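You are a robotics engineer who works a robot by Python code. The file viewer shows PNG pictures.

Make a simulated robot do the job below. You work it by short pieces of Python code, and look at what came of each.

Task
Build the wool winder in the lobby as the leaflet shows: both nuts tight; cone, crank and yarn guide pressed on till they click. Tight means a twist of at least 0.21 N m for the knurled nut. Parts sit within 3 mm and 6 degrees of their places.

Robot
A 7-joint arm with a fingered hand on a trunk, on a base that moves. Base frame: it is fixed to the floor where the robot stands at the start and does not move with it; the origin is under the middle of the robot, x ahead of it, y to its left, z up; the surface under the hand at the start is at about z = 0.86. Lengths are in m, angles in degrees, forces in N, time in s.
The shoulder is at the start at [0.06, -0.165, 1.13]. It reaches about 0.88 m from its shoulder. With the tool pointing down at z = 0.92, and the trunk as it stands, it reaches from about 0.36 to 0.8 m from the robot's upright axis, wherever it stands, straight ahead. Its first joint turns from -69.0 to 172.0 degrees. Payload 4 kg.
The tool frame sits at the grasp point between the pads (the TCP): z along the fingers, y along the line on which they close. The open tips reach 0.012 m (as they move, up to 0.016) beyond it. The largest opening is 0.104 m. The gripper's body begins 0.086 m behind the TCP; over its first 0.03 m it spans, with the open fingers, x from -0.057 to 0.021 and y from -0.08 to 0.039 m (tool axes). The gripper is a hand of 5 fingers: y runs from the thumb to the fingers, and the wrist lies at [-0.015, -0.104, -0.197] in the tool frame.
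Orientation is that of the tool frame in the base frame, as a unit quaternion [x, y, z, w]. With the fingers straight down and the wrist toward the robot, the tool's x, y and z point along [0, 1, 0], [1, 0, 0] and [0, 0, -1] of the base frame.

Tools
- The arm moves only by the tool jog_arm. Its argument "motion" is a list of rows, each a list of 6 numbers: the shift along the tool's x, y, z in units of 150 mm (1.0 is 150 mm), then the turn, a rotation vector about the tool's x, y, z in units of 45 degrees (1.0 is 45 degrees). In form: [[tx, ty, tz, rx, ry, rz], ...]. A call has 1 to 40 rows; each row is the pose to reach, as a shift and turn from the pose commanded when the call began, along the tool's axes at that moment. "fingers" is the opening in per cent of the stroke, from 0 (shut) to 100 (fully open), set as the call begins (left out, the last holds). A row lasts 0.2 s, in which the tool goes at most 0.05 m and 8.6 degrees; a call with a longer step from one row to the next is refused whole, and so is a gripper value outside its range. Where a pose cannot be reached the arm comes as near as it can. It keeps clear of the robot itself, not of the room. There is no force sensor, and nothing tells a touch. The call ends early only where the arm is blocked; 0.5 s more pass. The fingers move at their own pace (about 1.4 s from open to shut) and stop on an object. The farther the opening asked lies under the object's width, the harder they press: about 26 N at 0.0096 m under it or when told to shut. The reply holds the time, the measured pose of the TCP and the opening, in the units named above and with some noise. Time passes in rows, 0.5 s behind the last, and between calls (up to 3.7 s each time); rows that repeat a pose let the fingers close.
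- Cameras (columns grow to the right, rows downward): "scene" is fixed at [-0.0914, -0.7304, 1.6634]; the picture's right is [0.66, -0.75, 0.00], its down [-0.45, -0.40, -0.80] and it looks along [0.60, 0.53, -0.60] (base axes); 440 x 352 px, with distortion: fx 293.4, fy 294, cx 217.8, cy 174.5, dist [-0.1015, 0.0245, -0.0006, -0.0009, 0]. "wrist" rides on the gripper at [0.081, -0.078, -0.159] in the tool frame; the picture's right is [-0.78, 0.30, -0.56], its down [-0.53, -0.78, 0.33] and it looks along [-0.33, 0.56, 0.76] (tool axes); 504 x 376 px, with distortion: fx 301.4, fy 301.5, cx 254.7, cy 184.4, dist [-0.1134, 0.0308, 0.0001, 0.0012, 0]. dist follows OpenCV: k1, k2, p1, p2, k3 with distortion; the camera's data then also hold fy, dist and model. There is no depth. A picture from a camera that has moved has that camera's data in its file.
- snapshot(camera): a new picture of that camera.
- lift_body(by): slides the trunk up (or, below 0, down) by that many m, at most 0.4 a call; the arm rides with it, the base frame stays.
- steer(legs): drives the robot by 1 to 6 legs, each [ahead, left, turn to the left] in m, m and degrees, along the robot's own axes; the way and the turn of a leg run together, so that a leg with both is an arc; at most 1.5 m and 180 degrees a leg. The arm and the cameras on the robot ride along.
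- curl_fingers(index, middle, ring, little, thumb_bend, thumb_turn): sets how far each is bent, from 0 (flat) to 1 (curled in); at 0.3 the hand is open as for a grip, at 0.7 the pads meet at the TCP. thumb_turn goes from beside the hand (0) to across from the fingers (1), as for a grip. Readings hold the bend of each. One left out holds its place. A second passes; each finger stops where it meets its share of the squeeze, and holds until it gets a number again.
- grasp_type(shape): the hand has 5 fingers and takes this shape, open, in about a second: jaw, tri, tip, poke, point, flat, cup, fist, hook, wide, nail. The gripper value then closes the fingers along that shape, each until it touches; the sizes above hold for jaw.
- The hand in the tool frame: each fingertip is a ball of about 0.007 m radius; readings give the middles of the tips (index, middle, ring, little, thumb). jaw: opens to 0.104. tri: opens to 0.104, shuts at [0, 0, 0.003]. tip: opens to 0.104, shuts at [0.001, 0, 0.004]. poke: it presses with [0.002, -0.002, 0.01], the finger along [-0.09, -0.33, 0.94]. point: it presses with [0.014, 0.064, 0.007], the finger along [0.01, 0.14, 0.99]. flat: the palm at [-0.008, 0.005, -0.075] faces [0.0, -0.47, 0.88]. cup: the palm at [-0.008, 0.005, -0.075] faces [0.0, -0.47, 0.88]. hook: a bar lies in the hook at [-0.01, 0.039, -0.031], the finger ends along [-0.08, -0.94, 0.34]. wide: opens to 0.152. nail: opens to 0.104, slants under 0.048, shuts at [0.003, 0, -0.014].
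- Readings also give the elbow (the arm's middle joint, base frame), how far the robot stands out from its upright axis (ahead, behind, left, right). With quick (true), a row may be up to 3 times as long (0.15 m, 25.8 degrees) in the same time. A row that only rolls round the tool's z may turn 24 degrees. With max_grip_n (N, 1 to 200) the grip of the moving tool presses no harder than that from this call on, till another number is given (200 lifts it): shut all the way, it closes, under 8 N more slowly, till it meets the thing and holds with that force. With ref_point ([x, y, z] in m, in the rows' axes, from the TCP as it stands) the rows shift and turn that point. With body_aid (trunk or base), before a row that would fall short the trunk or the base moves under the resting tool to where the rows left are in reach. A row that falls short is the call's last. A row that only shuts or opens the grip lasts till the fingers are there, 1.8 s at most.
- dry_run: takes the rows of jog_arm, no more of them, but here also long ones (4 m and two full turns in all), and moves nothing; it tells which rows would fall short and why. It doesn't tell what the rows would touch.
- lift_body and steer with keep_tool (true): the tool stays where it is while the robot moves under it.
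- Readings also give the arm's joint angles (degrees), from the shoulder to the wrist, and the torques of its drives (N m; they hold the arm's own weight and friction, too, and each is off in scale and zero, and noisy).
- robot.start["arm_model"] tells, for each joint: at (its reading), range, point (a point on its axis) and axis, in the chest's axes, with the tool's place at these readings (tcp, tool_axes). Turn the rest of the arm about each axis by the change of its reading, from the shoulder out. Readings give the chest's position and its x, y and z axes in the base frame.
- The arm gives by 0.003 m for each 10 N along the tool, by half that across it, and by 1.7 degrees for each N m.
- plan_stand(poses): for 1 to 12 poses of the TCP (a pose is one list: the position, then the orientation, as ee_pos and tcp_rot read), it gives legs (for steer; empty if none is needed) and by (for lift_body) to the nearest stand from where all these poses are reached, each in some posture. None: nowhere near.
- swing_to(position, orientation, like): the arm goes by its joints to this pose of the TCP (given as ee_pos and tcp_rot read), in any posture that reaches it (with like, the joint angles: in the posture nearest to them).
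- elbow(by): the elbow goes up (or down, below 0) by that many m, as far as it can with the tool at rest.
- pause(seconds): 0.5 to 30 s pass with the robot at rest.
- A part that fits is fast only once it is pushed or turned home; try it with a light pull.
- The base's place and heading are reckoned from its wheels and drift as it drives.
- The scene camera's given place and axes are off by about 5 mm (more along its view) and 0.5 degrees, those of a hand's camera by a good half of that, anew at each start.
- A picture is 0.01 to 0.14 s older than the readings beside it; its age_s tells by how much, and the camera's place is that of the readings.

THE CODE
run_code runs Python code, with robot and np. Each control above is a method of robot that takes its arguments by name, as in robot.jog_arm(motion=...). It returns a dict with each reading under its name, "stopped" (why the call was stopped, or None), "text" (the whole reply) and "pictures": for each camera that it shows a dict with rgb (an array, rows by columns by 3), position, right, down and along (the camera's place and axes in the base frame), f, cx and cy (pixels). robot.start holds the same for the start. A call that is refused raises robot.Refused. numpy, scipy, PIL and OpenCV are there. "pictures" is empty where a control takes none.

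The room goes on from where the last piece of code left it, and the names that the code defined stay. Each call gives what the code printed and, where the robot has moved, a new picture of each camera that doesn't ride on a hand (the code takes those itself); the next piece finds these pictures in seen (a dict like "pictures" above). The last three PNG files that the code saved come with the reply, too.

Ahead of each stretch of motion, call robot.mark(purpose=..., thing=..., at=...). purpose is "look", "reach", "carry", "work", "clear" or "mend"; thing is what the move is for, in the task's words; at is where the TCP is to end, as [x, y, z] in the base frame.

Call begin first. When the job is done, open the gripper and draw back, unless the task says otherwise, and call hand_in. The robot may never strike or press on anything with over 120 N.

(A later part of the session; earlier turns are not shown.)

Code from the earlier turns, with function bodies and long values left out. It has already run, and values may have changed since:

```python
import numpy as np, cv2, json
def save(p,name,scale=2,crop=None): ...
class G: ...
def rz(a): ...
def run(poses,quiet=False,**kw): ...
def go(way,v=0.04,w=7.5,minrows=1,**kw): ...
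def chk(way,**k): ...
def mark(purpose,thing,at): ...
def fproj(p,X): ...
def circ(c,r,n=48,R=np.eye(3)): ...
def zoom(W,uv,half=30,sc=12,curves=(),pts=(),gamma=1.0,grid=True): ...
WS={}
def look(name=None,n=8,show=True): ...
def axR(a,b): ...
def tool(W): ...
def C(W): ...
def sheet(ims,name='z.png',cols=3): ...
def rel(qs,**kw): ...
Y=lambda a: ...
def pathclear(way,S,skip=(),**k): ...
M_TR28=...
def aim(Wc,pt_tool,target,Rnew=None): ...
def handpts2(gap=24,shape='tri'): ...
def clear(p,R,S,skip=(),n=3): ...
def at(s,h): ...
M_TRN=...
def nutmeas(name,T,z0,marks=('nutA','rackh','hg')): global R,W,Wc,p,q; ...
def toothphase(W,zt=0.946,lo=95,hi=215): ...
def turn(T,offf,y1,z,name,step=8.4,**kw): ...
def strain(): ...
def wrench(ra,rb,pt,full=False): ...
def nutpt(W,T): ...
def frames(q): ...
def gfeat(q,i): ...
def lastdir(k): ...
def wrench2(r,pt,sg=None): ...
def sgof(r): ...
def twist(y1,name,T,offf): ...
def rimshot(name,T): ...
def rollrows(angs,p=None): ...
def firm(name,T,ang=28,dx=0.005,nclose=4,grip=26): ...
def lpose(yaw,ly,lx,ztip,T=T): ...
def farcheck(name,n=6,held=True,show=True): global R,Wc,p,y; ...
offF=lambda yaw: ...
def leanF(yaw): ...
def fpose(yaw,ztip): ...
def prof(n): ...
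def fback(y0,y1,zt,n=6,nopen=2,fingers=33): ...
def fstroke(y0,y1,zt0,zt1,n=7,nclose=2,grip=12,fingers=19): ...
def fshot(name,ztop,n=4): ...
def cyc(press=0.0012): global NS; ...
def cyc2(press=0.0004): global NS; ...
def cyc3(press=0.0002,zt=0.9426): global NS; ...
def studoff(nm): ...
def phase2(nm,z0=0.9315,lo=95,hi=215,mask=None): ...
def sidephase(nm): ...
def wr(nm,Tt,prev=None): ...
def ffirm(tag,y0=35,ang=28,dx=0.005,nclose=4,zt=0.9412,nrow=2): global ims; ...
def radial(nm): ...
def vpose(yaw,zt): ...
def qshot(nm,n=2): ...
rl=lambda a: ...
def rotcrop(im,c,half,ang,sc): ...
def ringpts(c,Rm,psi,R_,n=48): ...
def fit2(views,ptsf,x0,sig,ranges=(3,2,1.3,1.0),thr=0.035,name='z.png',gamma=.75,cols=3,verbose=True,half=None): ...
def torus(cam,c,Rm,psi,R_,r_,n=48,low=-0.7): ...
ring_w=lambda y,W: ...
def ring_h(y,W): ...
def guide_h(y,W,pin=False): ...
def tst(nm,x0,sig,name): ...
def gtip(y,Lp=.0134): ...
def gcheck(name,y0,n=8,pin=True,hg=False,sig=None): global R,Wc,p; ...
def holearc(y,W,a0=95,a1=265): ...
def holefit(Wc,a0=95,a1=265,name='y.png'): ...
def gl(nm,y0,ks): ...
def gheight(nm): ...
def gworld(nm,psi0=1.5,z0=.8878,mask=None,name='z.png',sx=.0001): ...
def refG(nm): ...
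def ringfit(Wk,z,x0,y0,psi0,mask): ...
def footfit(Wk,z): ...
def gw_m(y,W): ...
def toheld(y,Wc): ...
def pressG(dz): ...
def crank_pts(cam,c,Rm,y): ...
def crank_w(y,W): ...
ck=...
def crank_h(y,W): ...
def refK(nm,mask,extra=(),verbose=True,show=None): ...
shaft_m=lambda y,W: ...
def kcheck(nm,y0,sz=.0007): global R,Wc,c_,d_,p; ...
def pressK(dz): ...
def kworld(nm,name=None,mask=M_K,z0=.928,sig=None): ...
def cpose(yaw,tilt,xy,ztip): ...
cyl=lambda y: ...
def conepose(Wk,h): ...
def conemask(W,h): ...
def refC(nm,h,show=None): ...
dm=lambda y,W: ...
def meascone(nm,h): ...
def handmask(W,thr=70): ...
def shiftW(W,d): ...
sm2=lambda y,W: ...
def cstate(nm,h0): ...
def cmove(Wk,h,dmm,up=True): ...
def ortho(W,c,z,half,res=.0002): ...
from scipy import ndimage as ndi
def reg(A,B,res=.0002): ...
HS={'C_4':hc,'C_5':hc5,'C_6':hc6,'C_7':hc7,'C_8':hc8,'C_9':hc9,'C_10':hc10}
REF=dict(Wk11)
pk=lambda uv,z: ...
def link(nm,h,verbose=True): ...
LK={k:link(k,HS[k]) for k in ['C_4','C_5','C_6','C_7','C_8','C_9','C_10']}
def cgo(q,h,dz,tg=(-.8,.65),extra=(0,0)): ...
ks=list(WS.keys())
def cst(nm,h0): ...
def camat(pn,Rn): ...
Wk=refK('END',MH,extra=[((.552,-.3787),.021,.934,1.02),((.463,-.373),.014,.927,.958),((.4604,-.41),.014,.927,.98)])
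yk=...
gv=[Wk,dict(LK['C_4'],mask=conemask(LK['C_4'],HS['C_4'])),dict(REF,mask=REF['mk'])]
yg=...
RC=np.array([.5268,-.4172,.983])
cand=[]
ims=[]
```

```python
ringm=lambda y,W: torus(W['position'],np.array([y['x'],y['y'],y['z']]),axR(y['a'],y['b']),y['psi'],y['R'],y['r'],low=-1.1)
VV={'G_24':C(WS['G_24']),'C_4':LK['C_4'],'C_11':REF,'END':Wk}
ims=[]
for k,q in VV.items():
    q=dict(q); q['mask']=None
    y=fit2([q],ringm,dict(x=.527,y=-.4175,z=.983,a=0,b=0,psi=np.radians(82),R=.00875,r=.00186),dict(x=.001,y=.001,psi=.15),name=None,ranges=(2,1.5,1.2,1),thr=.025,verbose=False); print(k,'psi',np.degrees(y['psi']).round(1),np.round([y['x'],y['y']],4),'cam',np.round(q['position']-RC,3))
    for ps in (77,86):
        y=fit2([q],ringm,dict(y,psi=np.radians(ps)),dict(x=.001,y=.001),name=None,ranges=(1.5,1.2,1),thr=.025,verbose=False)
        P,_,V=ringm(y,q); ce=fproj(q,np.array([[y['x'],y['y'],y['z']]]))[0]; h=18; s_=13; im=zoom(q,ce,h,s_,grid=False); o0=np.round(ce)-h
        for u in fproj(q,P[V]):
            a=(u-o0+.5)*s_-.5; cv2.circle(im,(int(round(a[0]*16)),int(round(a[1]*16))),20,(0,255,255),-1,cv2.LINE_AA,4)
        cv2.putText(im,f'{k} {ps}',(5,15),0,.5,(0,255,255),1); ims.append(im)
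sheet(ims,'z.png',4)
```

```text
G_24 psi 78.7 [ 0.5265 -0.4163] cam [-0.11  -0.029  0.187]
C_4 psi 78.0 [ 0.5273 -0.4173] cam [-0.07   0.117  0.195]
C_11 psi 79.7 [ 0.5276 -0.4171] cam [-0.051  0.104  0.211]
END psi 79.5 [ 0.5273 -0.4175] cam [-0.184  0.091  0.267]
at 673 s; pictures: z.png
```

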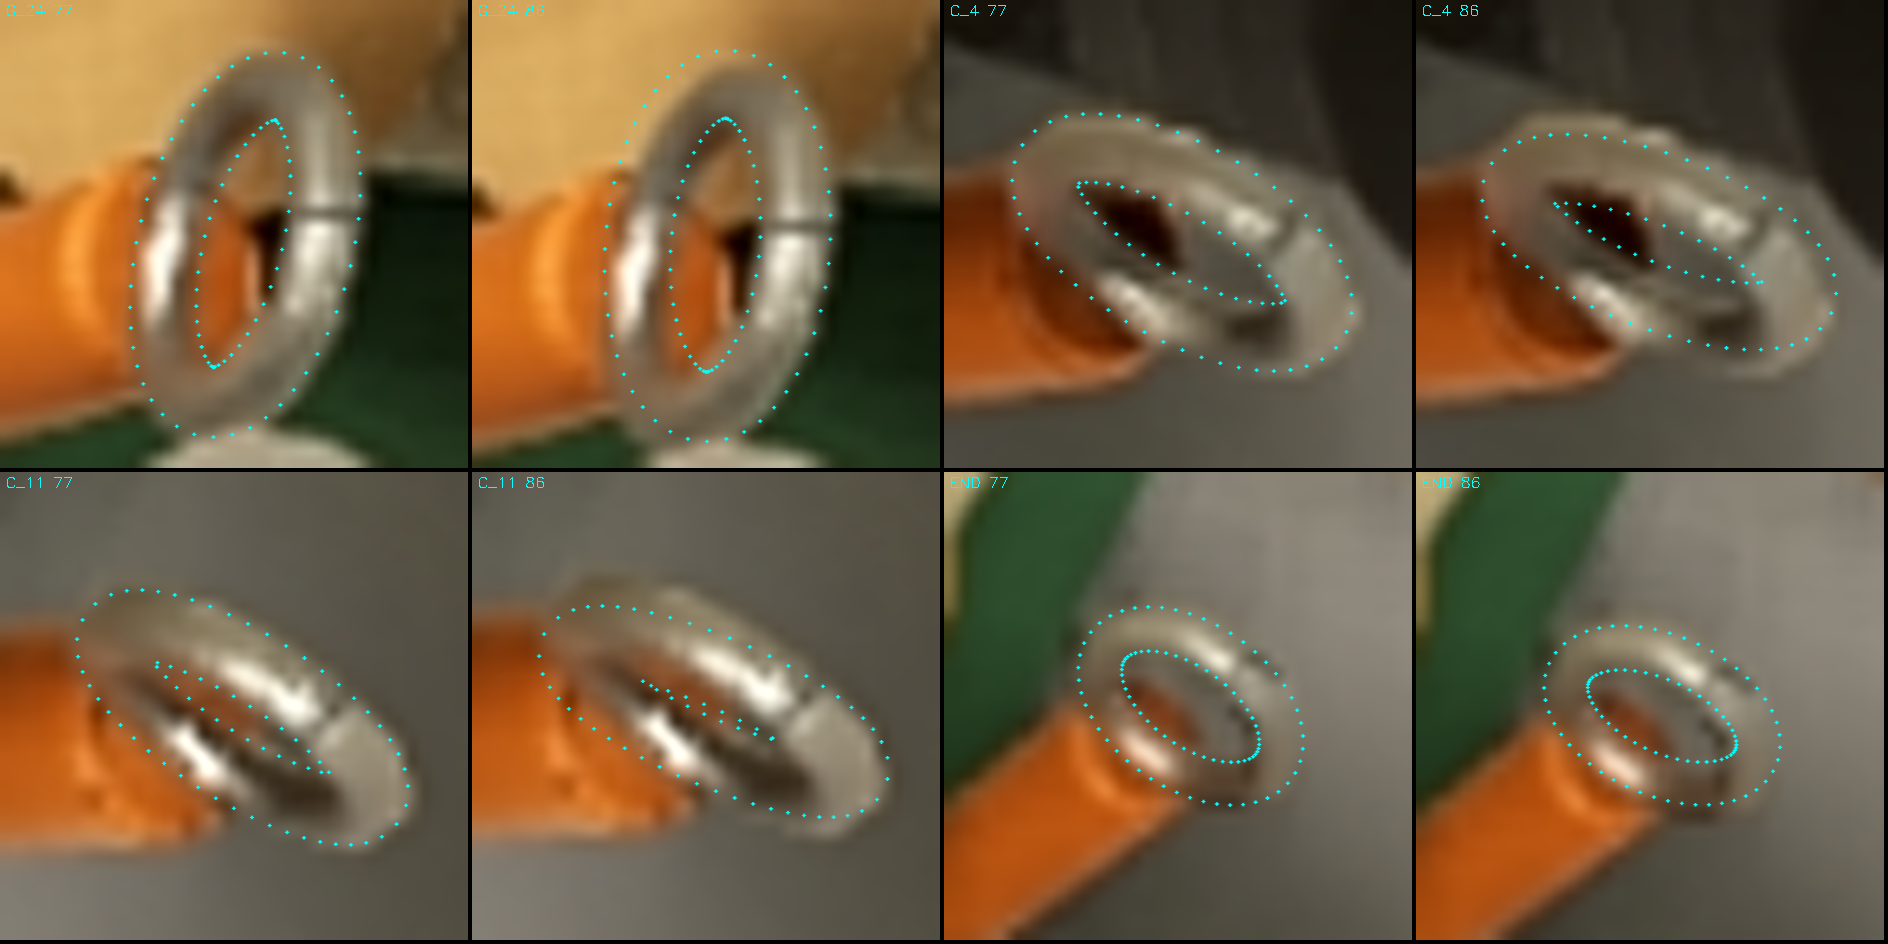

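```python
def ringfit(q,p0=78,c=(.527,-.4173,.983),mask=None,show=None,tilt=(0,0)):
    q=dict(q); q['mask']=mask
    y=fit2([q],ringm,dict(x=c[0],y=c[1],z=c[2],a=tilt[0],b=tilt[1],psi=np.radians(p0),R=.00875,r=.00186),dict(x=.001,y=.001,psi=.3),name=show,ranges=(2,1.5,1.2,1,1,1),thr=.025,verbose=False)
    return y
for k,q in VV.items(): print(k,[np.degrees(ringfit(q,p0)['psi']).round(1) for p0 in (70,76,82,88)])
vs=[dict(q,mask=None) for k,q in VV.items() if k!='G_24']
y=fit2(vs,ringm,dict(x=.527,y=-.4173,z=.983,a=0,b=0,psi=np.radians(77),R=.00875,r=.00186),dict(x=.001,y=.001,z=.001,psi=.3,b=.01,R=.0002,r=.0002),name=None,ranges=(2,1.5,1.2,1,1,1),thr=.025); print(np.degrees(y['psi']))
for k in ['G_10','G_12','G_14','G_15','G_17','G_18','G_192','G_20','G_21','G_22','G_23']:
    q=C(WS[k]); p_,R_=tool(q); yaw=np.degrees(np.arctan2(R_[1,1],R_[0,1]))
    zc=p_[2]+.983-.9595
    print(k,'hand yaw',yaw.round(1),[np.degrees(ringfit(q,p0,c=(.527,-.4173,zc),mask=handmask(q)*0)['psi']).round(1) for p0 in (65,75,85)],WS[k]['r']['finger_gap'])
for yaw in (-45,-40,-35,-30,-25,-20):
    for gap in (5,24):
        print(yaw,gap,clear(np.array([.5268,-.4172,.966]),Y(yaw),handpts2(gap),skip=('guide','guidering'),n=4))
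```

```text
G_24 [np.float64(69.3), np.float64(78.9), np.float64(78.7), np.float64(78.9)]
C_4 [np.float64(75.7), np.float64(78.0), np.float64(77.8), np.float64(77.8)]
C_11 [np.float64(74.6), np.float64(75.1), np.float64(79.8), np.float64(85.4)]
END [np.float64(79.2), np.float64(79.1), np.float64(79.8), np.float64(79.6)]
x=527.03(0.13) y=-417.33(0.20) z=983.52(0.36) psi=1333.04(10.12) b=6.70(7.36) R=8.86(0.08) r=1.89(0.04) n [59, 44, 57] rms 0.41
76.37756624397055
G_10 hand yaw 53.0 [np.float64(55.5), np.float64(67.3), np.float64(74.8)] 0.0053
G_12 hand yaw 53.0 [np.float64(63.8), np.float64(70.1), np.float64(80.0)] 0.0054
G_14 hand yaw 53.2 [np.float64(62.9), np.float64(82.9), np.float64(84.1)] 0.0062
G_15 hand yaw 53.0 [np.float64(73.1), np.float64(74.4), np.float64(82.9)] 0.0058
G_17 hand yaw 52.6 [np.float64(62.1), np.float64(69.3), np.float64(83.7)] 0.0044
G_18 hand yaw 53.1 [np.float64(56.8), np.float64(72.3), np.float64(88.4)] 0.0032
G_192 hand yaw 53.0 [np.float64(63.9), np.float64(70.5), np.float64(78.2)] 0.004
G_20 hand yaw 66.2 [np.float64(58.8), np.float64(76.0), np.float64(89.3)] 0.004
G_21 hand yaw 66.3 [np.float64(81.0), np.float64(83.2), np.float64(83.3)] 0.0044
G_22 hand yaw 66.3 [np.float64(64.4), np.float64(72.1), np.float64(85.0)] 0.0054
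G_23 hand yaw 66.2 [np.float64(67.1), np.float64(72.2), np.float64(88.7)] 0.0042
-45 5 [(13.3, 'cone'), (15.7, 'cone2'), (17.7, 'cone3'), (20.3, 'bracket')]
-45 24 [(18.0, 'cone'), (20.3, 'bracket'), (20.3, 'cone2'), (21.0, 'shelf')]
-40 5 [(12.5, 'cone'), (14.9, 'cone2'), (16.9, 'cone3'), (22.4, 'disc')]
-40 24 [(16.8, 'cone'), (19.2, 'cone2'), (21.2, 'cone3'), (24.2, 'disc')]
-35 5 [(11.7, 'cone'), (14.1, 'cone2'), (16.1, 'cone3'), (22.1, 'disc')]
-35 24 [(15.1, 'cone'), (17.5, 'cone2'), (19.5, 'cone3'), (23.4, 'disc')]
-30 5 [(10.9, 'cone'), (13.3, 'cone2'), (15.3, 'cone3'), (21.9, 'disc')]
-30 24 [(13.4, 'cone'), (15.8, 'cone2'), (17.8, 'cone3'), (22.7, 'disc')]
-25 5 [(10.3, 'cone'), (12.5, 'cone2'), (14.5, 'cone3'), (21.7, 'disc')]
-25 24 [(11.8, 'cone'), (14.2, 'cone2'), (16.2, 'cone3'), (22.0, 'knob')]
-20 5 [(9.7, 'cone'), (11.4, 'cone2'), (13.4, 'cone3'), (21.5, 'disc')]
-20 24 [(10.1, 'cone'), (12.5, 'cone2'), (14.5, 'cone3'), (20.7, 'knob')]
at 673 s; pictures: none, as the robot has not moved
```

```python
def ringscan(q,c=(.527,-.4173,.9833),mask=None,tilt=(0,0),rng=(60,105),px=2.5,name=None,label=''):
    I=np.sqrt(q['rgb'].astype(np.float32)/255); gx=ndi.gaussian_filter(I,(.45,.45,0),order=(0,1,0)); gy=ndi.gaussian_filter(I,(.45,.45,0),order=(1,0,0))
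    g=np.arange(-px,px+.01,.25); D=np.array([(a,b) for a in g for b in g]); out=[]
    for ps in np.arange(rng[0],rng[1]+.1,1.):
        P,Tn,V=torus(q['position'],np.array(c),axR(*tilt),np.radians(ps),.00882,.00188,n=72,low=-.95); P=P[V];Tn=Tn[V]
        uv=fproj(q,P); tg=fproj(q,P+Tn*1e-4)-uv; tg/=np.linalg.norm(tg,axis=1,keepdims=True); nr=np.c_[-tg[:,1],tg[:,0]]
        if mask is not None: ok=mask[uv[:,1].round().astype(int),uv[:,0].round().astype(int)]==0; uv=uv[ok];nr=nr[ok]
        U=(uv[None]+D[:,None]).astype(np.float32)
        a=cv2.remap(gx,U[...,0],U[...,1],cv2.INTER_CUBIC); b=cv2.remap(gy,U[...,0],U[...,1],cv2.INTER_CUBIC)
        gn=np.linalg.norm(a*nr[None,:,0,None]+b*nr[None,:,1,None],axis=2); gt=np.linalg.norm(-a*nr[None,:,1,None]+b*nr[None,:,0,None],axis=2)
        s=(np.sqrt(gn)-.5*np.sqrt(gt)).mean(1); i=s.argmax(); out.append((s[i],ps,D[i],uv))
    best=max(out,key=lambda o:o[0]); sc_=np.array([o[0] for o in out]); near=[o[1] for o in out if o[0]>best[0]-.08*(best[0]-sc_.min())]
    print(label,'ring psi',best[1],'range',min(near),max(near),'shift',best[2],'score',round(float(best[0]),3),round(float(sc_.min()),3))
    ims=[]
    for o in (best,min(out,key=lambda o:abs(o[1]-86.5))):
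        ce=o[3].mean(0); h=24; s_=10; im=zoom(q,ce,h,s_,grid=False,gamma=.8); o0=np.round(ce)-h
        for u in o[3]+o[2]:
            a=(u-o0+.5)*s_-.5; cv2.circle(im,(int(round(a[0]*16)),int(round(a[1]*16))),16,(0,255,255),-1,cv2.LINE_AA,4)
        cv2.putText(im,f'{label} {o[1]}',(5,15),0,.5,(0,255,255),1); ims.append(im)
    G.ims=ims
    if name: sheet(ims,name,2)
    return best[1]
ims=[]
for k,q in VV.items(): ringscan(q,label=k); ims+=G.ims[:1]
for k in ['G_14','G_18','G_20','G_21','G_22','G_23']:
    q=C(WS[k]); p_,R_=tool(q); ringscan(q,c=(.527,-.4173,.9833+(.0045 if k=='G_20' else 0)),label=k,px=4,rng=(50,100)); ims+=G.ims[:1]
sheet([cv2.resize(i,(380,380)) for i in ims],'z.png',5)
S5=handpts2(5)
print((S5[(S5[:,2]>-.045)&(np.abs(S5[:,0])<.015)]*1e3).round(1).tolist())
for yaw in (-30,-22,-15):
  for zt in (.961,.966):
    a=np.linspace(0,2*np.pi,48); ring=np.array([.5268,-.4172,.9833])+.0088*(np.outer(np.cos(a),[np.cos(np.radians(77)),np.sin(np.radians(77)),0])+np.outer(np.sin(a),[0,0,1]))
    P=np.array([.5268,-.4172,zt])+S5[:,:3]@Y(yaw).T
    print(yaw,zt,'ring gap',round((np.linalg.norm(P[:,None]-ring[None],axis=2)-S5[:,3:4]-.0019).min()*1e3,1),clear(np.array([.5268,-.4172,zt]),Y(yaw+9),handpts2(24),skip=('guide','guidering'),n=3))
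```

```text
G_24 ring psi 77.0 range 74.0 79.0 shift [-0.75 -1.5 ] score 0.229 0.147
C_4 ring psi 79.0 range 75.0 80.0 shift [ 0.  -0.5] score 0.226 0.144
C_11 ring psi 74.0 range 73.0 77.0 shift [0.5 0. ] score 0.223 0.135
END ring psi 78.0 range 75.0 83.0 shift [ 0.   -0.25] score 0.154 0.128
G_14 ring psi 60.0 range 58.0 61.0 shift [-4.   -1.75] score 0.209 0.158
G_18 ring psi 71.0 range 69.0 73.0 shift [-2.   -3.75] score 0.24 0.146
G_20 ring psi 86.0 range 84.0 89.0 shift [ 0.5  -0.75] score 0.247 0.183
G_21 ring psi 81.0 range 80.0 85.0 shift [-3.   -0.25] score 0.241 0.173
G_22 ring psi 87.0 range 85.0 88.0 shift [-2.25  0.75] score 0.243 0.165
G_23 ring psi 84.0 range 82.0 87.0 shift [-2.25  0.75] score 0.23 0.155
[[8.4, 7.2, 4.0, 7.0], [8.4, 9.4, 1.8, 7.2], [8.4, 11.5, -0.4, 7.4], [8.4, 13.6, -2.6, 7.6], [8.4, 15.8, -4.8, 7.8], [8.4, 17.9, -7.0, 8.0], [8.4, 17.9, -7.0, 8.0], [8.4, 20.5, -11.6, 8.2], [8.4, 23.2, -16.2, 8.4], [8.4, 25.8, -20.8, 8.6], [8.4, 28.5, -25.4, 8.8], [8.4, 31.1, -30.0, 9.0], [8.4, 31.1, -30.0, 9.0], [8.4, 30.5, -38.4, 9.4], [-8.7, 7.2, 4.0, 7.0], [-8.7, 9.4, 1.8, 7.2], [-8.7, 11.5, -0.4, 7.4], [-8.7, 13.6, -2.6, 7.6], [-8.7, 15.8, -4.8, 7.8], [-8.7, 17.9, -7.0, 8.0], [-8.7, 17.9, -7.0, 8.0], [-8.7, 20.9, -11.6, 8.2], [-8.7, 24.0, -16.2, 8.4], [-8.7, 27.0, -20.8, 8.6], [-8.7, 30.1, -25.4, 8.8], [-8.7, 33.1, -30.0, 9.0], [-8.7, 33.1, -30.0, 9.0], [-8.7, 32.1, -38.4, 9.4], [0.0, -6.0, 3.0, 8.0], [0.0, -8.0, -1.2, 8.4], [0.0, -10.1, -5.4, 8.8], [0.0, -12.2, -9.6, 9.2], [0.0, -14.2, -13.8, 9.6], [0.0, -16.2, -18.0, 10.0], [0.0, -16.2, -18.0, 10.0], [0.0, -17.8, -24.8, 10.6], [0.0, -19.5, -31.6, 11.2], [0.0, -21.1, -38.4, 11.8]]
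-30 0.961 ring gap 1.3 [(10.3, 'cone'), (12.8, 'cone2'), (14.8, 'cone3')]
-30 0.966 ring gap -0.4 [(10.5, 'cone'), (12.8, 'cone2'), (14.8, 'cone3')]
-22 0.961 ring gap 1.6 [(7.8, 'cone'), (10.3, 'cone2'), (12.2, 'cone3')]
-22 0.966 ring gap -0.2 [(7.9, 'cone'), (10.3, 'cone2'), (12.3, 'cone3')]
-15 0.961 ring gap 1.7 [(5.2, 'cone'), (7.6, 'cone2'), (8.5, 'cone3')]
-15 0.966 ring gap -0.1 [(5.9, 'cone'), (7.6, 'cone2'), (8.9, 'cone3')]
at 673 s; pictures: z.png
```

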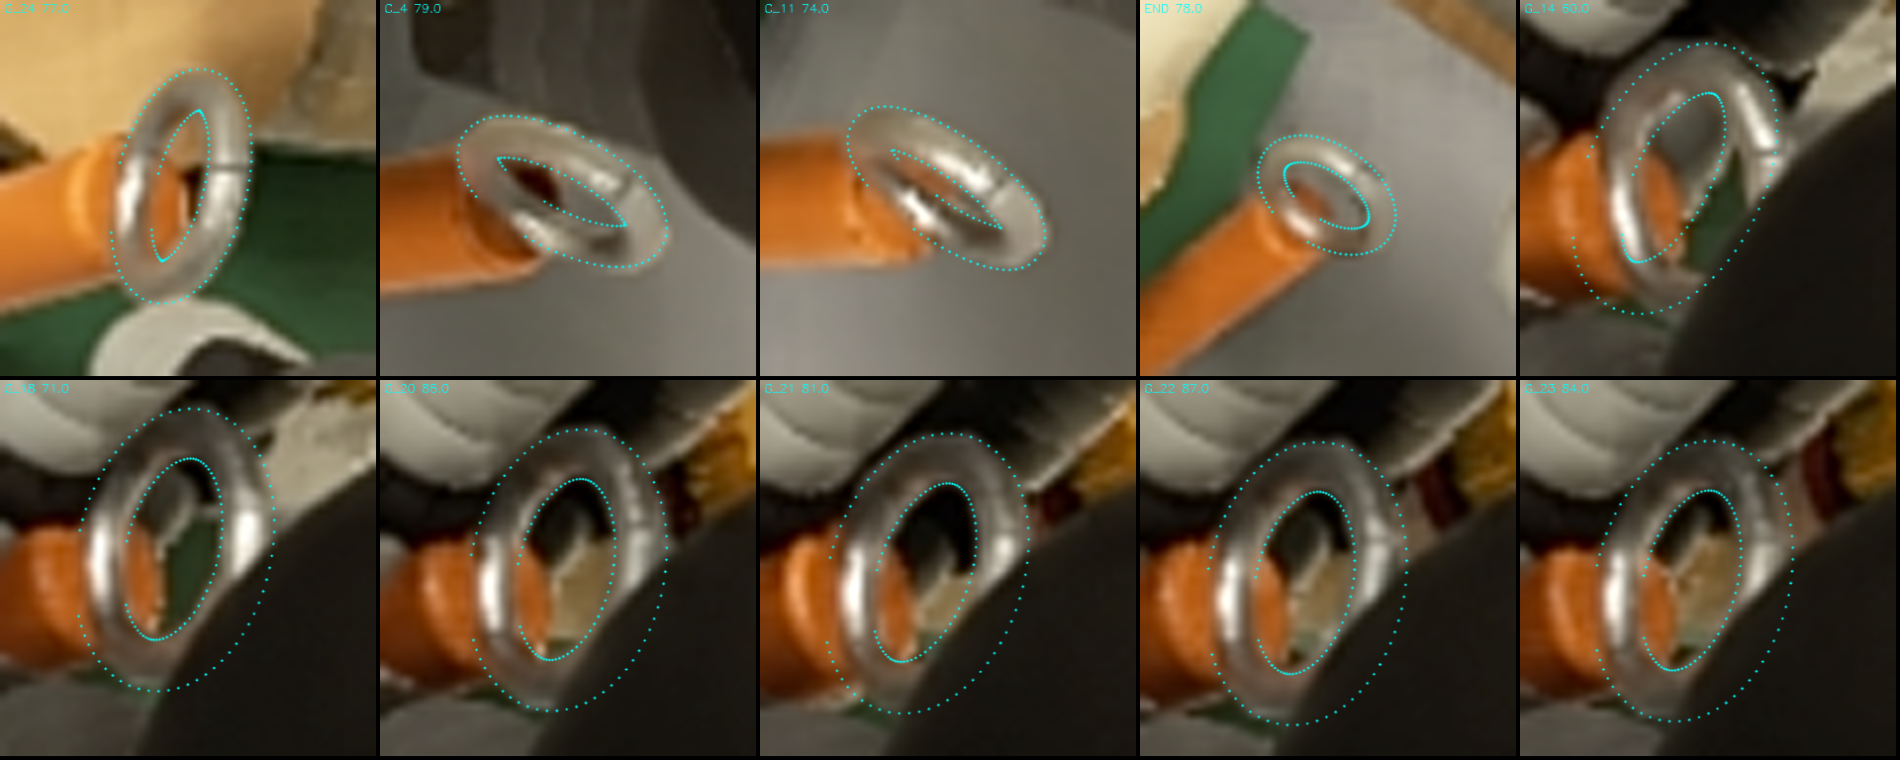

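```python
GA=np.array([.5267,-.4172])
for k in ['G_2','G_3','G_10','G_18','G_20','G_22','G_23']:
    q=C(WS[k]); p_,R_=tool(q); print(k,(WS[k]['tips'][[0,1,4]]*1e3).round(1).tolist(),'axis in tool',(R_.T@(np.r_[GA,p_[2]-.0035]-p_)*1e3).round(1),'z',p_[2].round(4),'tilt',R_[:2,2].round(3))
Rg=Y(-32)
pg=np.r_[GA,.961]
off=np.array([-.0015,.0005,.0018])
way=[(np.array([.49,-.414,1.06]),rz(-18)@G.R),(pg+[0,0,.055]-off,Rg),(pg+[0,0,.042]-off,Rg)]
G.off=off; pathclear(way,handpts2(26)); chk(way+[(pg-off,Rg),(pg-off,Y(-20))],v=.025)
pathclear([(pg-off,Rg),(pg-off,Y(-21))],handpts2(26),skip=('guide','guidering'),p0=way[-1][0],Rs=Rg)
```

```text
G_2 [[7.8, 19.7, 3.8], [-9.5, 19.9, 3.7], [-0.6, -19.9, 3.1]] axis in tool [-289.9  289.7    3.8] z 0.9615 tilt [-0.002 -0.001]
G_3 [[9.1, 7.9, 3.8], [-9.7, 11.0, 4.0], [0.6, -14.7, 3.0]] axis in tool [-289.   289.2    4.7] z 0.9597 tilt [-0.001 -0.003]
G_10 [[7.6, 4.9, 3.3], [-9.6, 8.7, 4.6], [0.6, -11.1, 1.7]] axis in tool [-3.9  1.2  3.6] z 0.9652 tilt [0.036 0.011]
G_18 [[8.0, 0.6, 2.0], [-8.4, 13.0, 4.9], [0.7, -8.0, 2.1]] axis in tool [-3.   2.8  3.7] z 0.9607 tilt [0.038 0.011]
G_20 [[8.4, 2.5, 1.6], [-9.5, 11.9, 5.1], [1.3, -7.5, 2.0]] axis in tool [-1.6  4.1  3.8] z 0.966 tilt [0.045 0.042]
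G_22 [[8.4, 2.5, 1.6], [-8.6, 12.4, 5.2], [1.8, -7.8, 1.9]] axis in tool [-2.5  4.6  3.8] z 0.9598 tilt [0.043 0.042]
G_23 [[8.4, 2.5, 1.6], [-7.9, 12.5, 6.0], [1.8, -7.8, 1.9]] axis in tool [-2.7  4.4  3.8] z 0.9601 tilt [0.042 0.041]
[(2.8, 'guidering'), (18.6, 'cone2'), (18.6, 'cone3'), (21.8, 'guide'), (36.3, 'shelf'), (37.5, 'cone'), (40.5, 'knob')]
10 every row is in reach

[(10.6, 'cone'), (13.1, 'cone2'), (15.1, 'cone3'), (17.1, 'disc'), (18.3, 'knob'), (22.8, 'crankend'), (24.1, 'br3')]
at 673 s; pictures: scene
```

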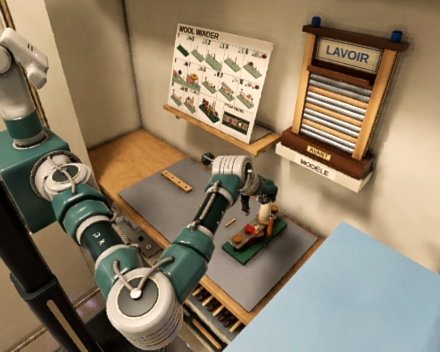

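```python
PG=np.array([-.0005,.001,.0035])
pg=np.r_[GA,.9575]-Rg@PG
way=[(np.array([.49,-.414,1.06]),rz(-18)@G.R),(pg+[0,0,.057]-off,Rg),(pg+[0,0,.044]-off,Rg)]
mark('mend','yarn guide',pg)
go(way,v=.025,fingers=26)
W=look('H_1',n=12,show=False); save(W,'w.png',2)
q=C(W); q['mask']=M_TR28
yg=fit2([q],gw_m,dict(x=GA[0],y=GA[1],z=.889,a=0,b=0,psi=np.radians(77)),dict(x=.001,y=.001,a=.005,b=.005,psi=.05),name='z2.png')
p,R=tool(q); top=np.array([yg['x'],yg['y'],yg['z']])+axR(yg['a'],yg['b'])[:,2]*.0685; print('axis in tool',R.T@(np.r_[top[:2],p[2]-.0035]-p)*1e3)
ringscan(q,c=np.r_[top[:2],.9833],name='z.png',label='H_1')
```

```text
t 675.2 stop None pos [ 0.5259 -0.416   1.0042] err mm [-1.7  0.7  1. ] rot [-0.1  0.1 -0.1] gap 0.0273 q [85.2, 80.5, -92.0, 107.7, 52.7, -67.4, 68.4]
tool [ 0.5251 -0.4149  1.0054] off mm [-2.54  1.86  2.17] rot [-0.08  0.23 -0.18]
x=526.16(0.12) y=-417.35(0.32) a=-2.12(3.55) b=1.66(1.82) psi=1347.48(18.51) n [73] rms 0.48
axis in tool [-1.3149  2.2531  3.4986]
H_1 ring psi 79.0 range 78.0 81.0 shift [-0.5  -0.75] score 0.206 0.129
at 675 s; pictures: scene, w.png, z2.png, z.png
```

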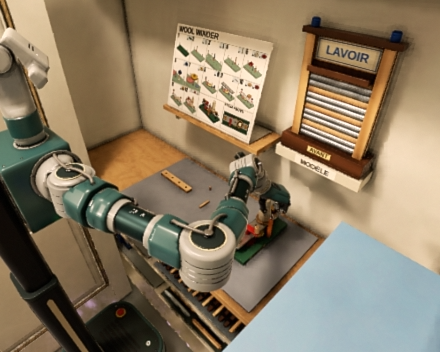

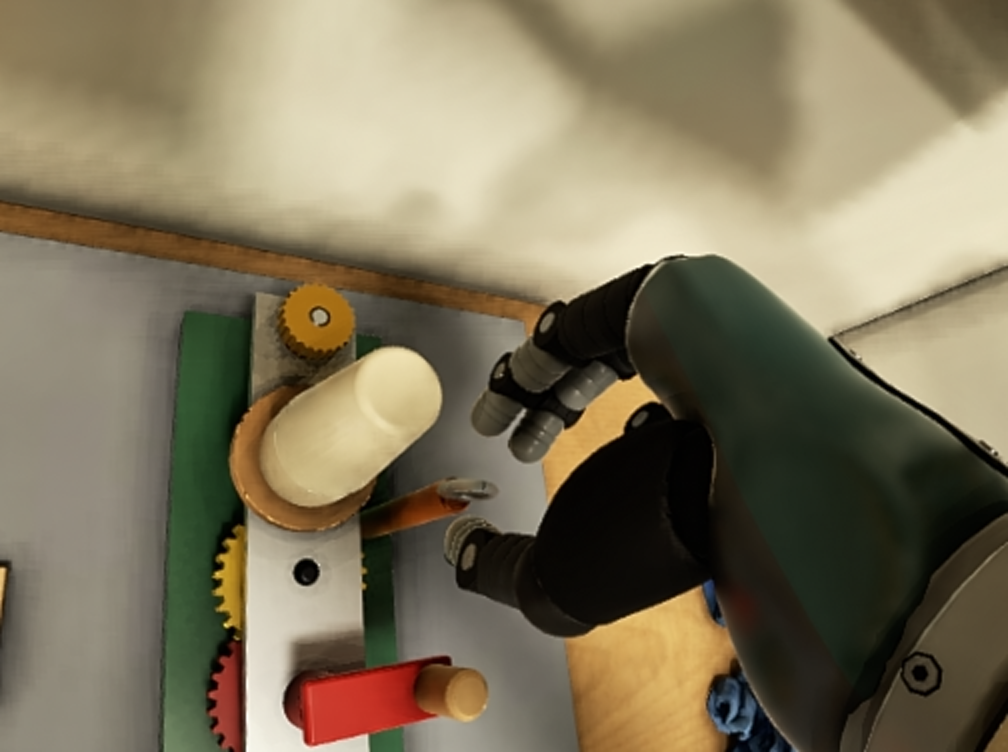

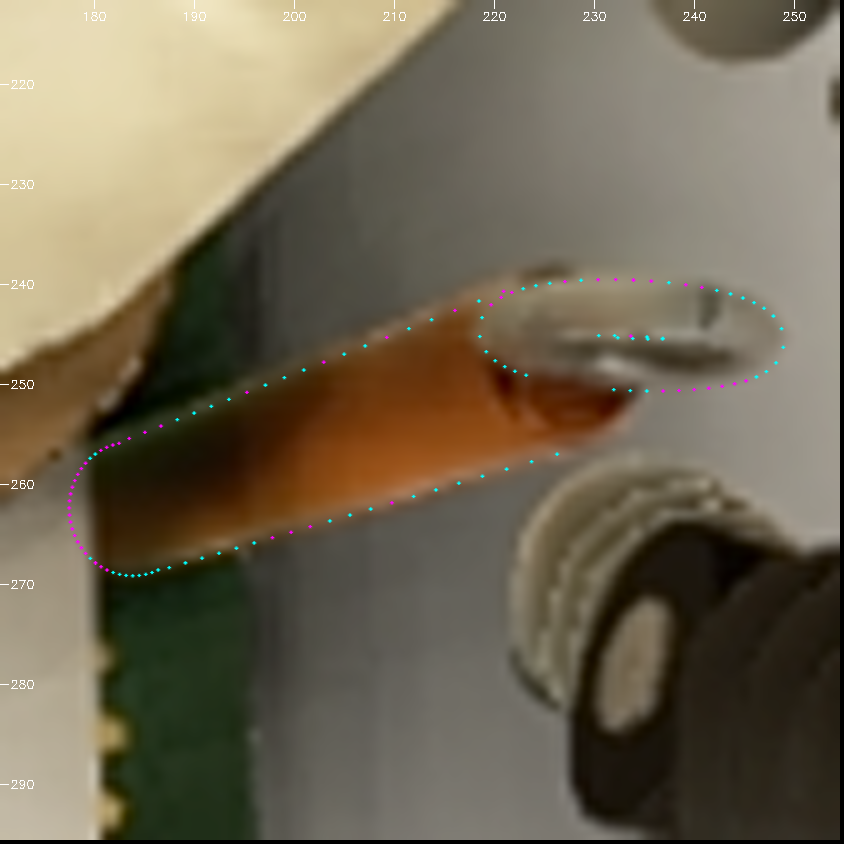

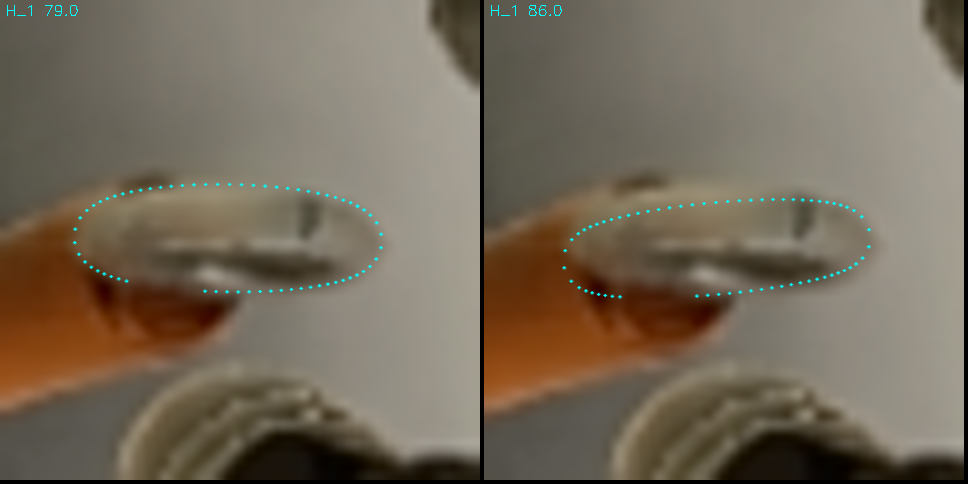

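```python
e=aim(q,PG,[top[0]+.0002,top[1],.9575],Rg); print((e[0]-G.p)*1e3)
go([(np.r_[e[0][:2],G.p[2]-.01],e[1]),e],v=.015)
qshot('H_2',10)
r=run([e]*5,fingers=0,max_grip_n=8); print(r['fingertips'])
W=look('H_3',n=12,show=False); save(W,'w.png',2)
ims=[]
for k in ('H_2','H_3'):
    ringscan(C(WS[k]),c=np.r_[top[:2],.9833],label=k,px=3.5); ims+=G.ims
    wrench2(WS[k]['r'],PG)
sheet(ims,'z.png',4)
```

```text
[  0.8098  -1.364  -44.3711]
t 676.3 stop None pos [ 0.5267 -0.4183  0.9605] err mm [-1.7 -0.2  1.7] rot [-0.3 -0.1  0.2] gap 0.0273 q [80.0, 79.5, -93.9, 106.0, 47.8, -61.1, 72.2]
t 678.2 stop None pos [ 0.5266 -0.4184  0.9607] err mm [-1.8 -0.3  1.9] rot [-0.4 -0.2  0.2] gap 0.0027 q [80.0, 79.5, -93.9, 106.0, 47.8, -61.1, 72.2]
[[0.009, 0.0085, 0.0035], [-0.0077, 0.0066, 0.004], [-0.025, -0.0067, -0.0609], [-0.0351, -0.0077, -0.0658], [0.0007, -0.0119, 0.0036]]
tool [ 0.5259 -0.4171  0.9604] off mm [-2.51  0.98  1.53] rot [-0.19 -0.13  0.23]
H_2 ring psi 77.0 range 76.0 78.0 shift [-0.5   0.25] score 0.29 0.167
F [-0.1 -0.   0.1] Mz -0.039 sd [0.77 0.43 0.86 0.07] res [ 0.3   0.1  -0.11 -0.02  0.01  0.01 -0.  ]
H_3 ring psi 69.0 range 68.0 70.0 shift [-0.25 -2.5 ] score 0.277 0.186
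F [ 0.4 -0.3 -1. ] Mz -0.013 sd [0.77 0.43 0.86 0.07] res [ 0.13  0.15  0.01 -0.13  0.04  0.02 -0.01]
at 678 s; pictures: scene, w.png, z.png
```

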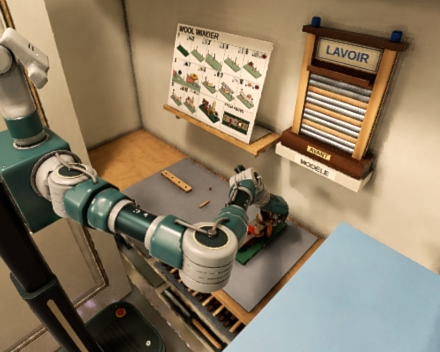

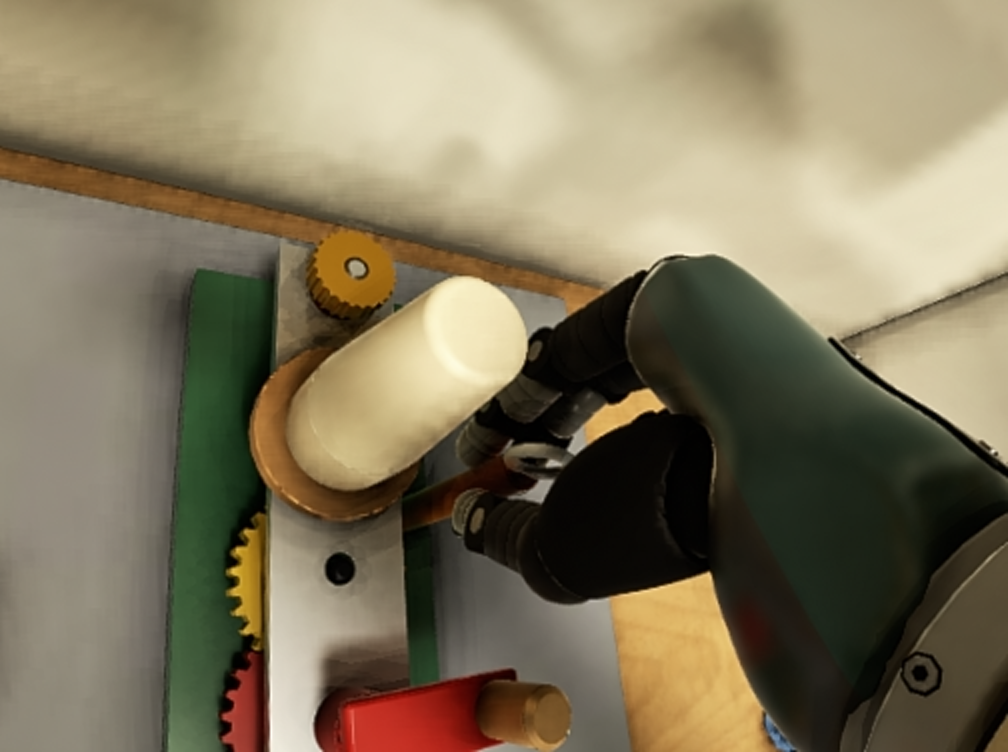

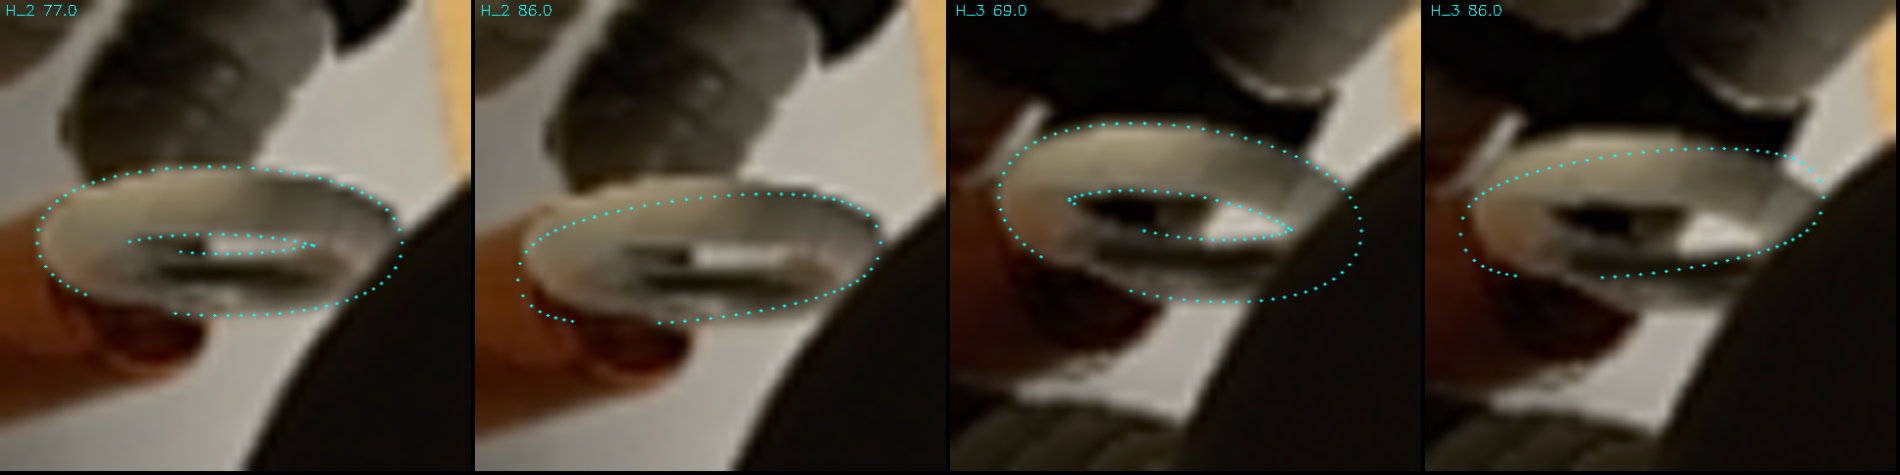

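```python
q=C(WS['H_3']); p,R=tool(q); piv=R.T@(np.r_[top[:2],.9575]-p); print(piv*1e3)
def turned(deg,b=None,Rb=None):
    b=G.p if b is None else b; Rb=G.R if Rb is None else Rb
    Rn=rz(deg)@Rb; return (b+Rb@piv-Rn@piv,Rn)
print(clear(turned(13)[0]+G.off,turned(13)[1],handpts2(26),skip=('guide','guidering'),n=3))
run([turned(a) for a in (4,9,13)])
W=look('H_4',n=12,show=False)
ringscan(C(W),c=np.r_[top[:2],.9833],label='H_4',px=3.5,name='z.png'); wrench2(G.last,PG); print(G.last['fingertips'])
```

```text
[0.111  0.3241 2.863 ]
[(10.0, 'cone'), (12.5, 'cone2'), (14.5, 'cone3')]
t 679.2 stop None pos [ 0.5276 -0.4186  0.9611] err mm [-0.8 -0.4  2.3] rot [-0.4  0.2  0.2] gap 0.0023 q [79.8, 81.8, -93.5, 104.4, 54.0, -52.2, 55.7]
tool [ 0.5269 -0.4183  0.9615] off mm [-1.51 -0.08  2.65] rot [-0.42  0.25  0.11]
H_4 ring psi 77.0 range 76.0 78.0 shift [ 2.5 -3.5] score 0.212 0.154
F [ 0.6 -0.4 -1. ] Mz -0.055 sd [0.83 0.41 0.89 0.07] res [ 0.2   0.85 -0.13 -0.14  0.07  0.08 -0.  ]
[[0.009, 0.0085, 0.0035], [-0.0092, 0.0071, 0.0048], [-0.0246, -0.0038, -0.065], [-0.0372, -0.0052, -0.0698], [0.0007, -0.0119, 0.0036]]
at 679 s; pictures: scene, z.png
```

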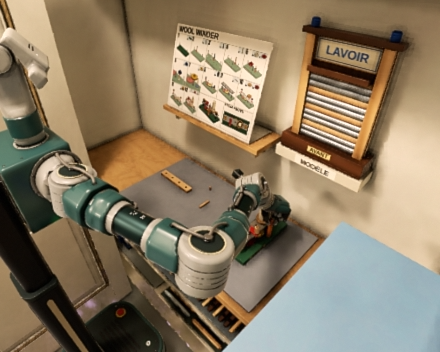

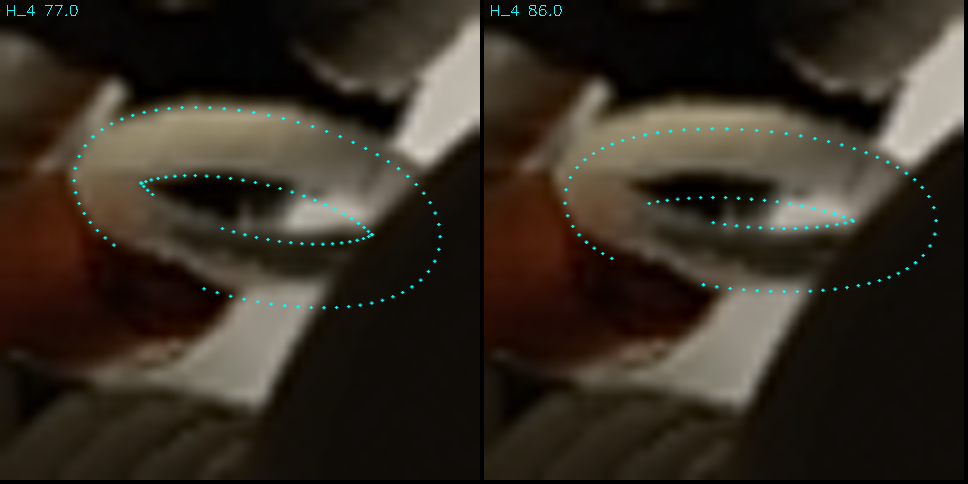

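```python
def refH(nm,mask):
    return refK(nm,mask,extra=[((.552,-.3787),.021,.934,1.02),((.463,-.373),.014,.927,.958),((.4604,-.41),.014,.927,.98)],verbose=False)
ims=[]
for k in ('H_2','H_3','H_4'):
    q=C(WS[k]); ringscan(q,c=np.r_[top[:2],.9833],label=k,px=7,rng=(62,95)); ims+=G.ims[:1]
    im=zoom(q,fproj(q,np.array([np.r_[top[:2],.94]]))[0],48,5,curves=[circ(np.r_[top[:2],z],.00625,24) for z in (.889,.92,.974)],gamma=.6); ims.append(im)
sheet(ims,'z.png',4)
```

```text
H_2 ring psi 77.0 range 76.0 78.0 shift [-0.5   0.25] score 0.29 0.17
H_3 ring psi 81.0 range 79.0 82.0 shift [-4.  -4.5] score 0.315 0.207
H_4 ring psi 93.0 range 91.0 94.0 shift [-1.25 -7.  ] score 0.327 0.166
at 679 s; pictures: z.png
```

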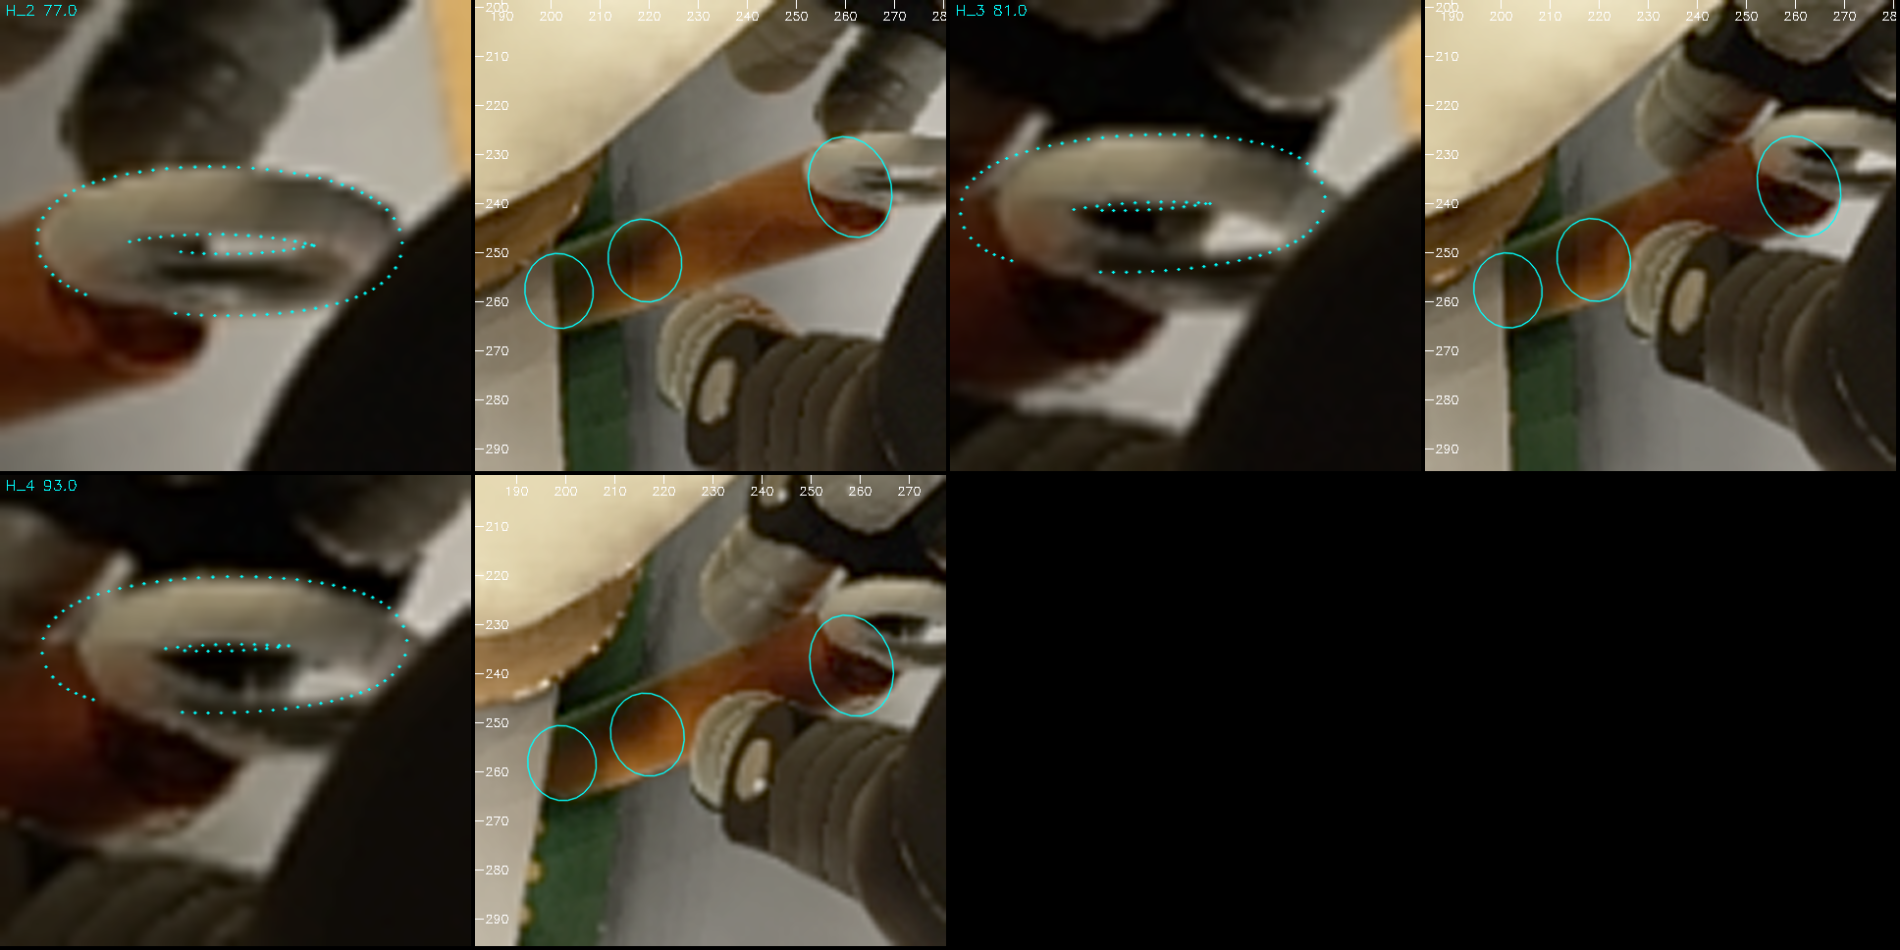

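```python
dv=G.R@np.array([.3,-1.2,0])
rel([(dv[0],dv[1],1.3)])
qshot('H_5',10); wrench2(G.last,PG)
q=C(WS['H_5']); ringscan(q,c=np.r_[top[:2]+[.001,0],.9833],label='H_5',px=2.5,rng=(70,90),name='z.png')
```

```text
t 679.8 stop None pos [ 0.5257 -0.4173  0.9627] err mm [-1.7  0.2  2.6] rot [-0.3  0.1  0. ] gap 0.0023 q [79.7, 82.2, -93.4, 105.1, 53.7, -52.3, 56.2]
F [ 0.2 -0.3 -0.2] Mz 0.004 sd [0.83 0.41 0.89 0.07] res [-0.28  0.59 -0.01  0.1  -0.02  0.04  0.01]
H_5 ring psi 80.0 range 79.0 87.0 shift [-0.25  1.  ] score 0.251 0.167
at 680 s; pictures: scene, z.png
```

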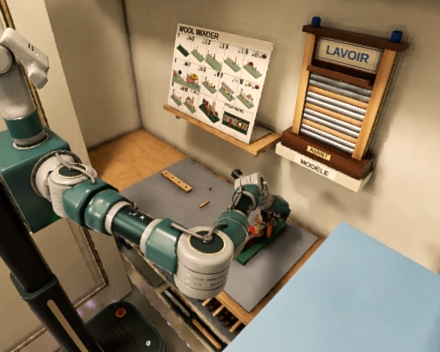

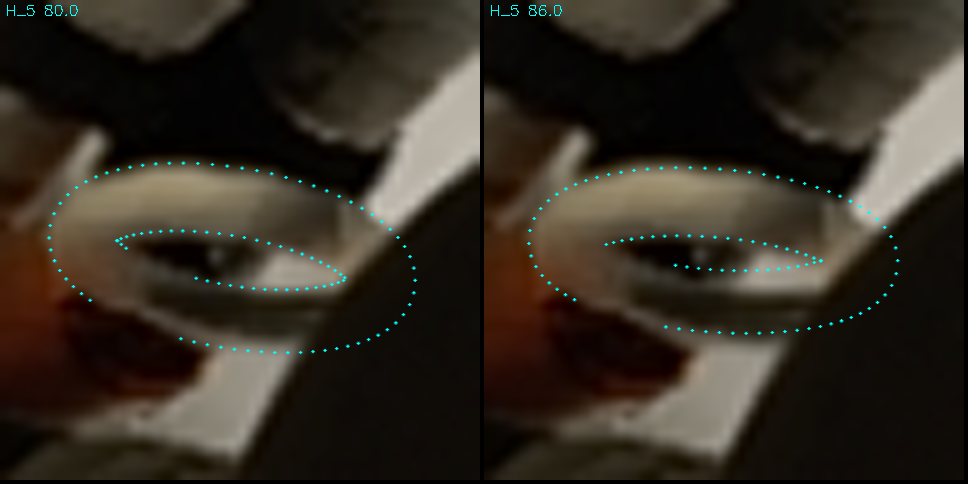

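```python
ims=[zoom(WS[k],(255,238),34,7,gamma=.6) for k in ('H_2','H_3','H_4','H_5')]
d=np.clip(128+3*(WS['H_5']['rgb'].astype(int)-WS['H_4']['rgb']),0,255).astype(np.uint8); ims.append(zoom(dict(WS['H_5'],rgb=d),(255,238),34,7))
sheet(ims,'z.png',3)
for k in ('H_2','H_3','H_4','H_5'):
    Wq=refH(k,M_TRN); print(k,(tool(Wq)[0]*1e3).round(1),WS[k]['r']['joint angles'],WS[k]['r']['joint torques'])
```

```text
H_2 [ 526.5 -417.7  959.9] [80.0, 79.5, -93.9, 106.0, 47.8, -61.1, 72.2] [10.52, 2.3, 7.17, 0.63, -0.59, 0.3, 0.0]
H_3 [ 526.6 -417.7  959.9] [80.0, 79.5, -93.9, 106.0, 47.8, -61.1, 72.2] [10.71, 2.39, 7.6, 0.69, -0.54, 0.31, 0.02]
H_4 [ 527.6 -418.8  960.8] [79.8, 81.8, -93.5, 104.4, 54.0, -52.2, 55.7] [10.38, 3.15, 7.58, 0.75, -0.33, 0.58, 0.0]
H_5 [ 525.3 -418.   960.6] [79.7, 82.2, -93.4, 105.1, 53.7, -52.3, 56.2] [9.54, 2.88, 7.47, 0.86, -0.42, 0.51, 0.05]
at 680 s; pictures: z.png
```

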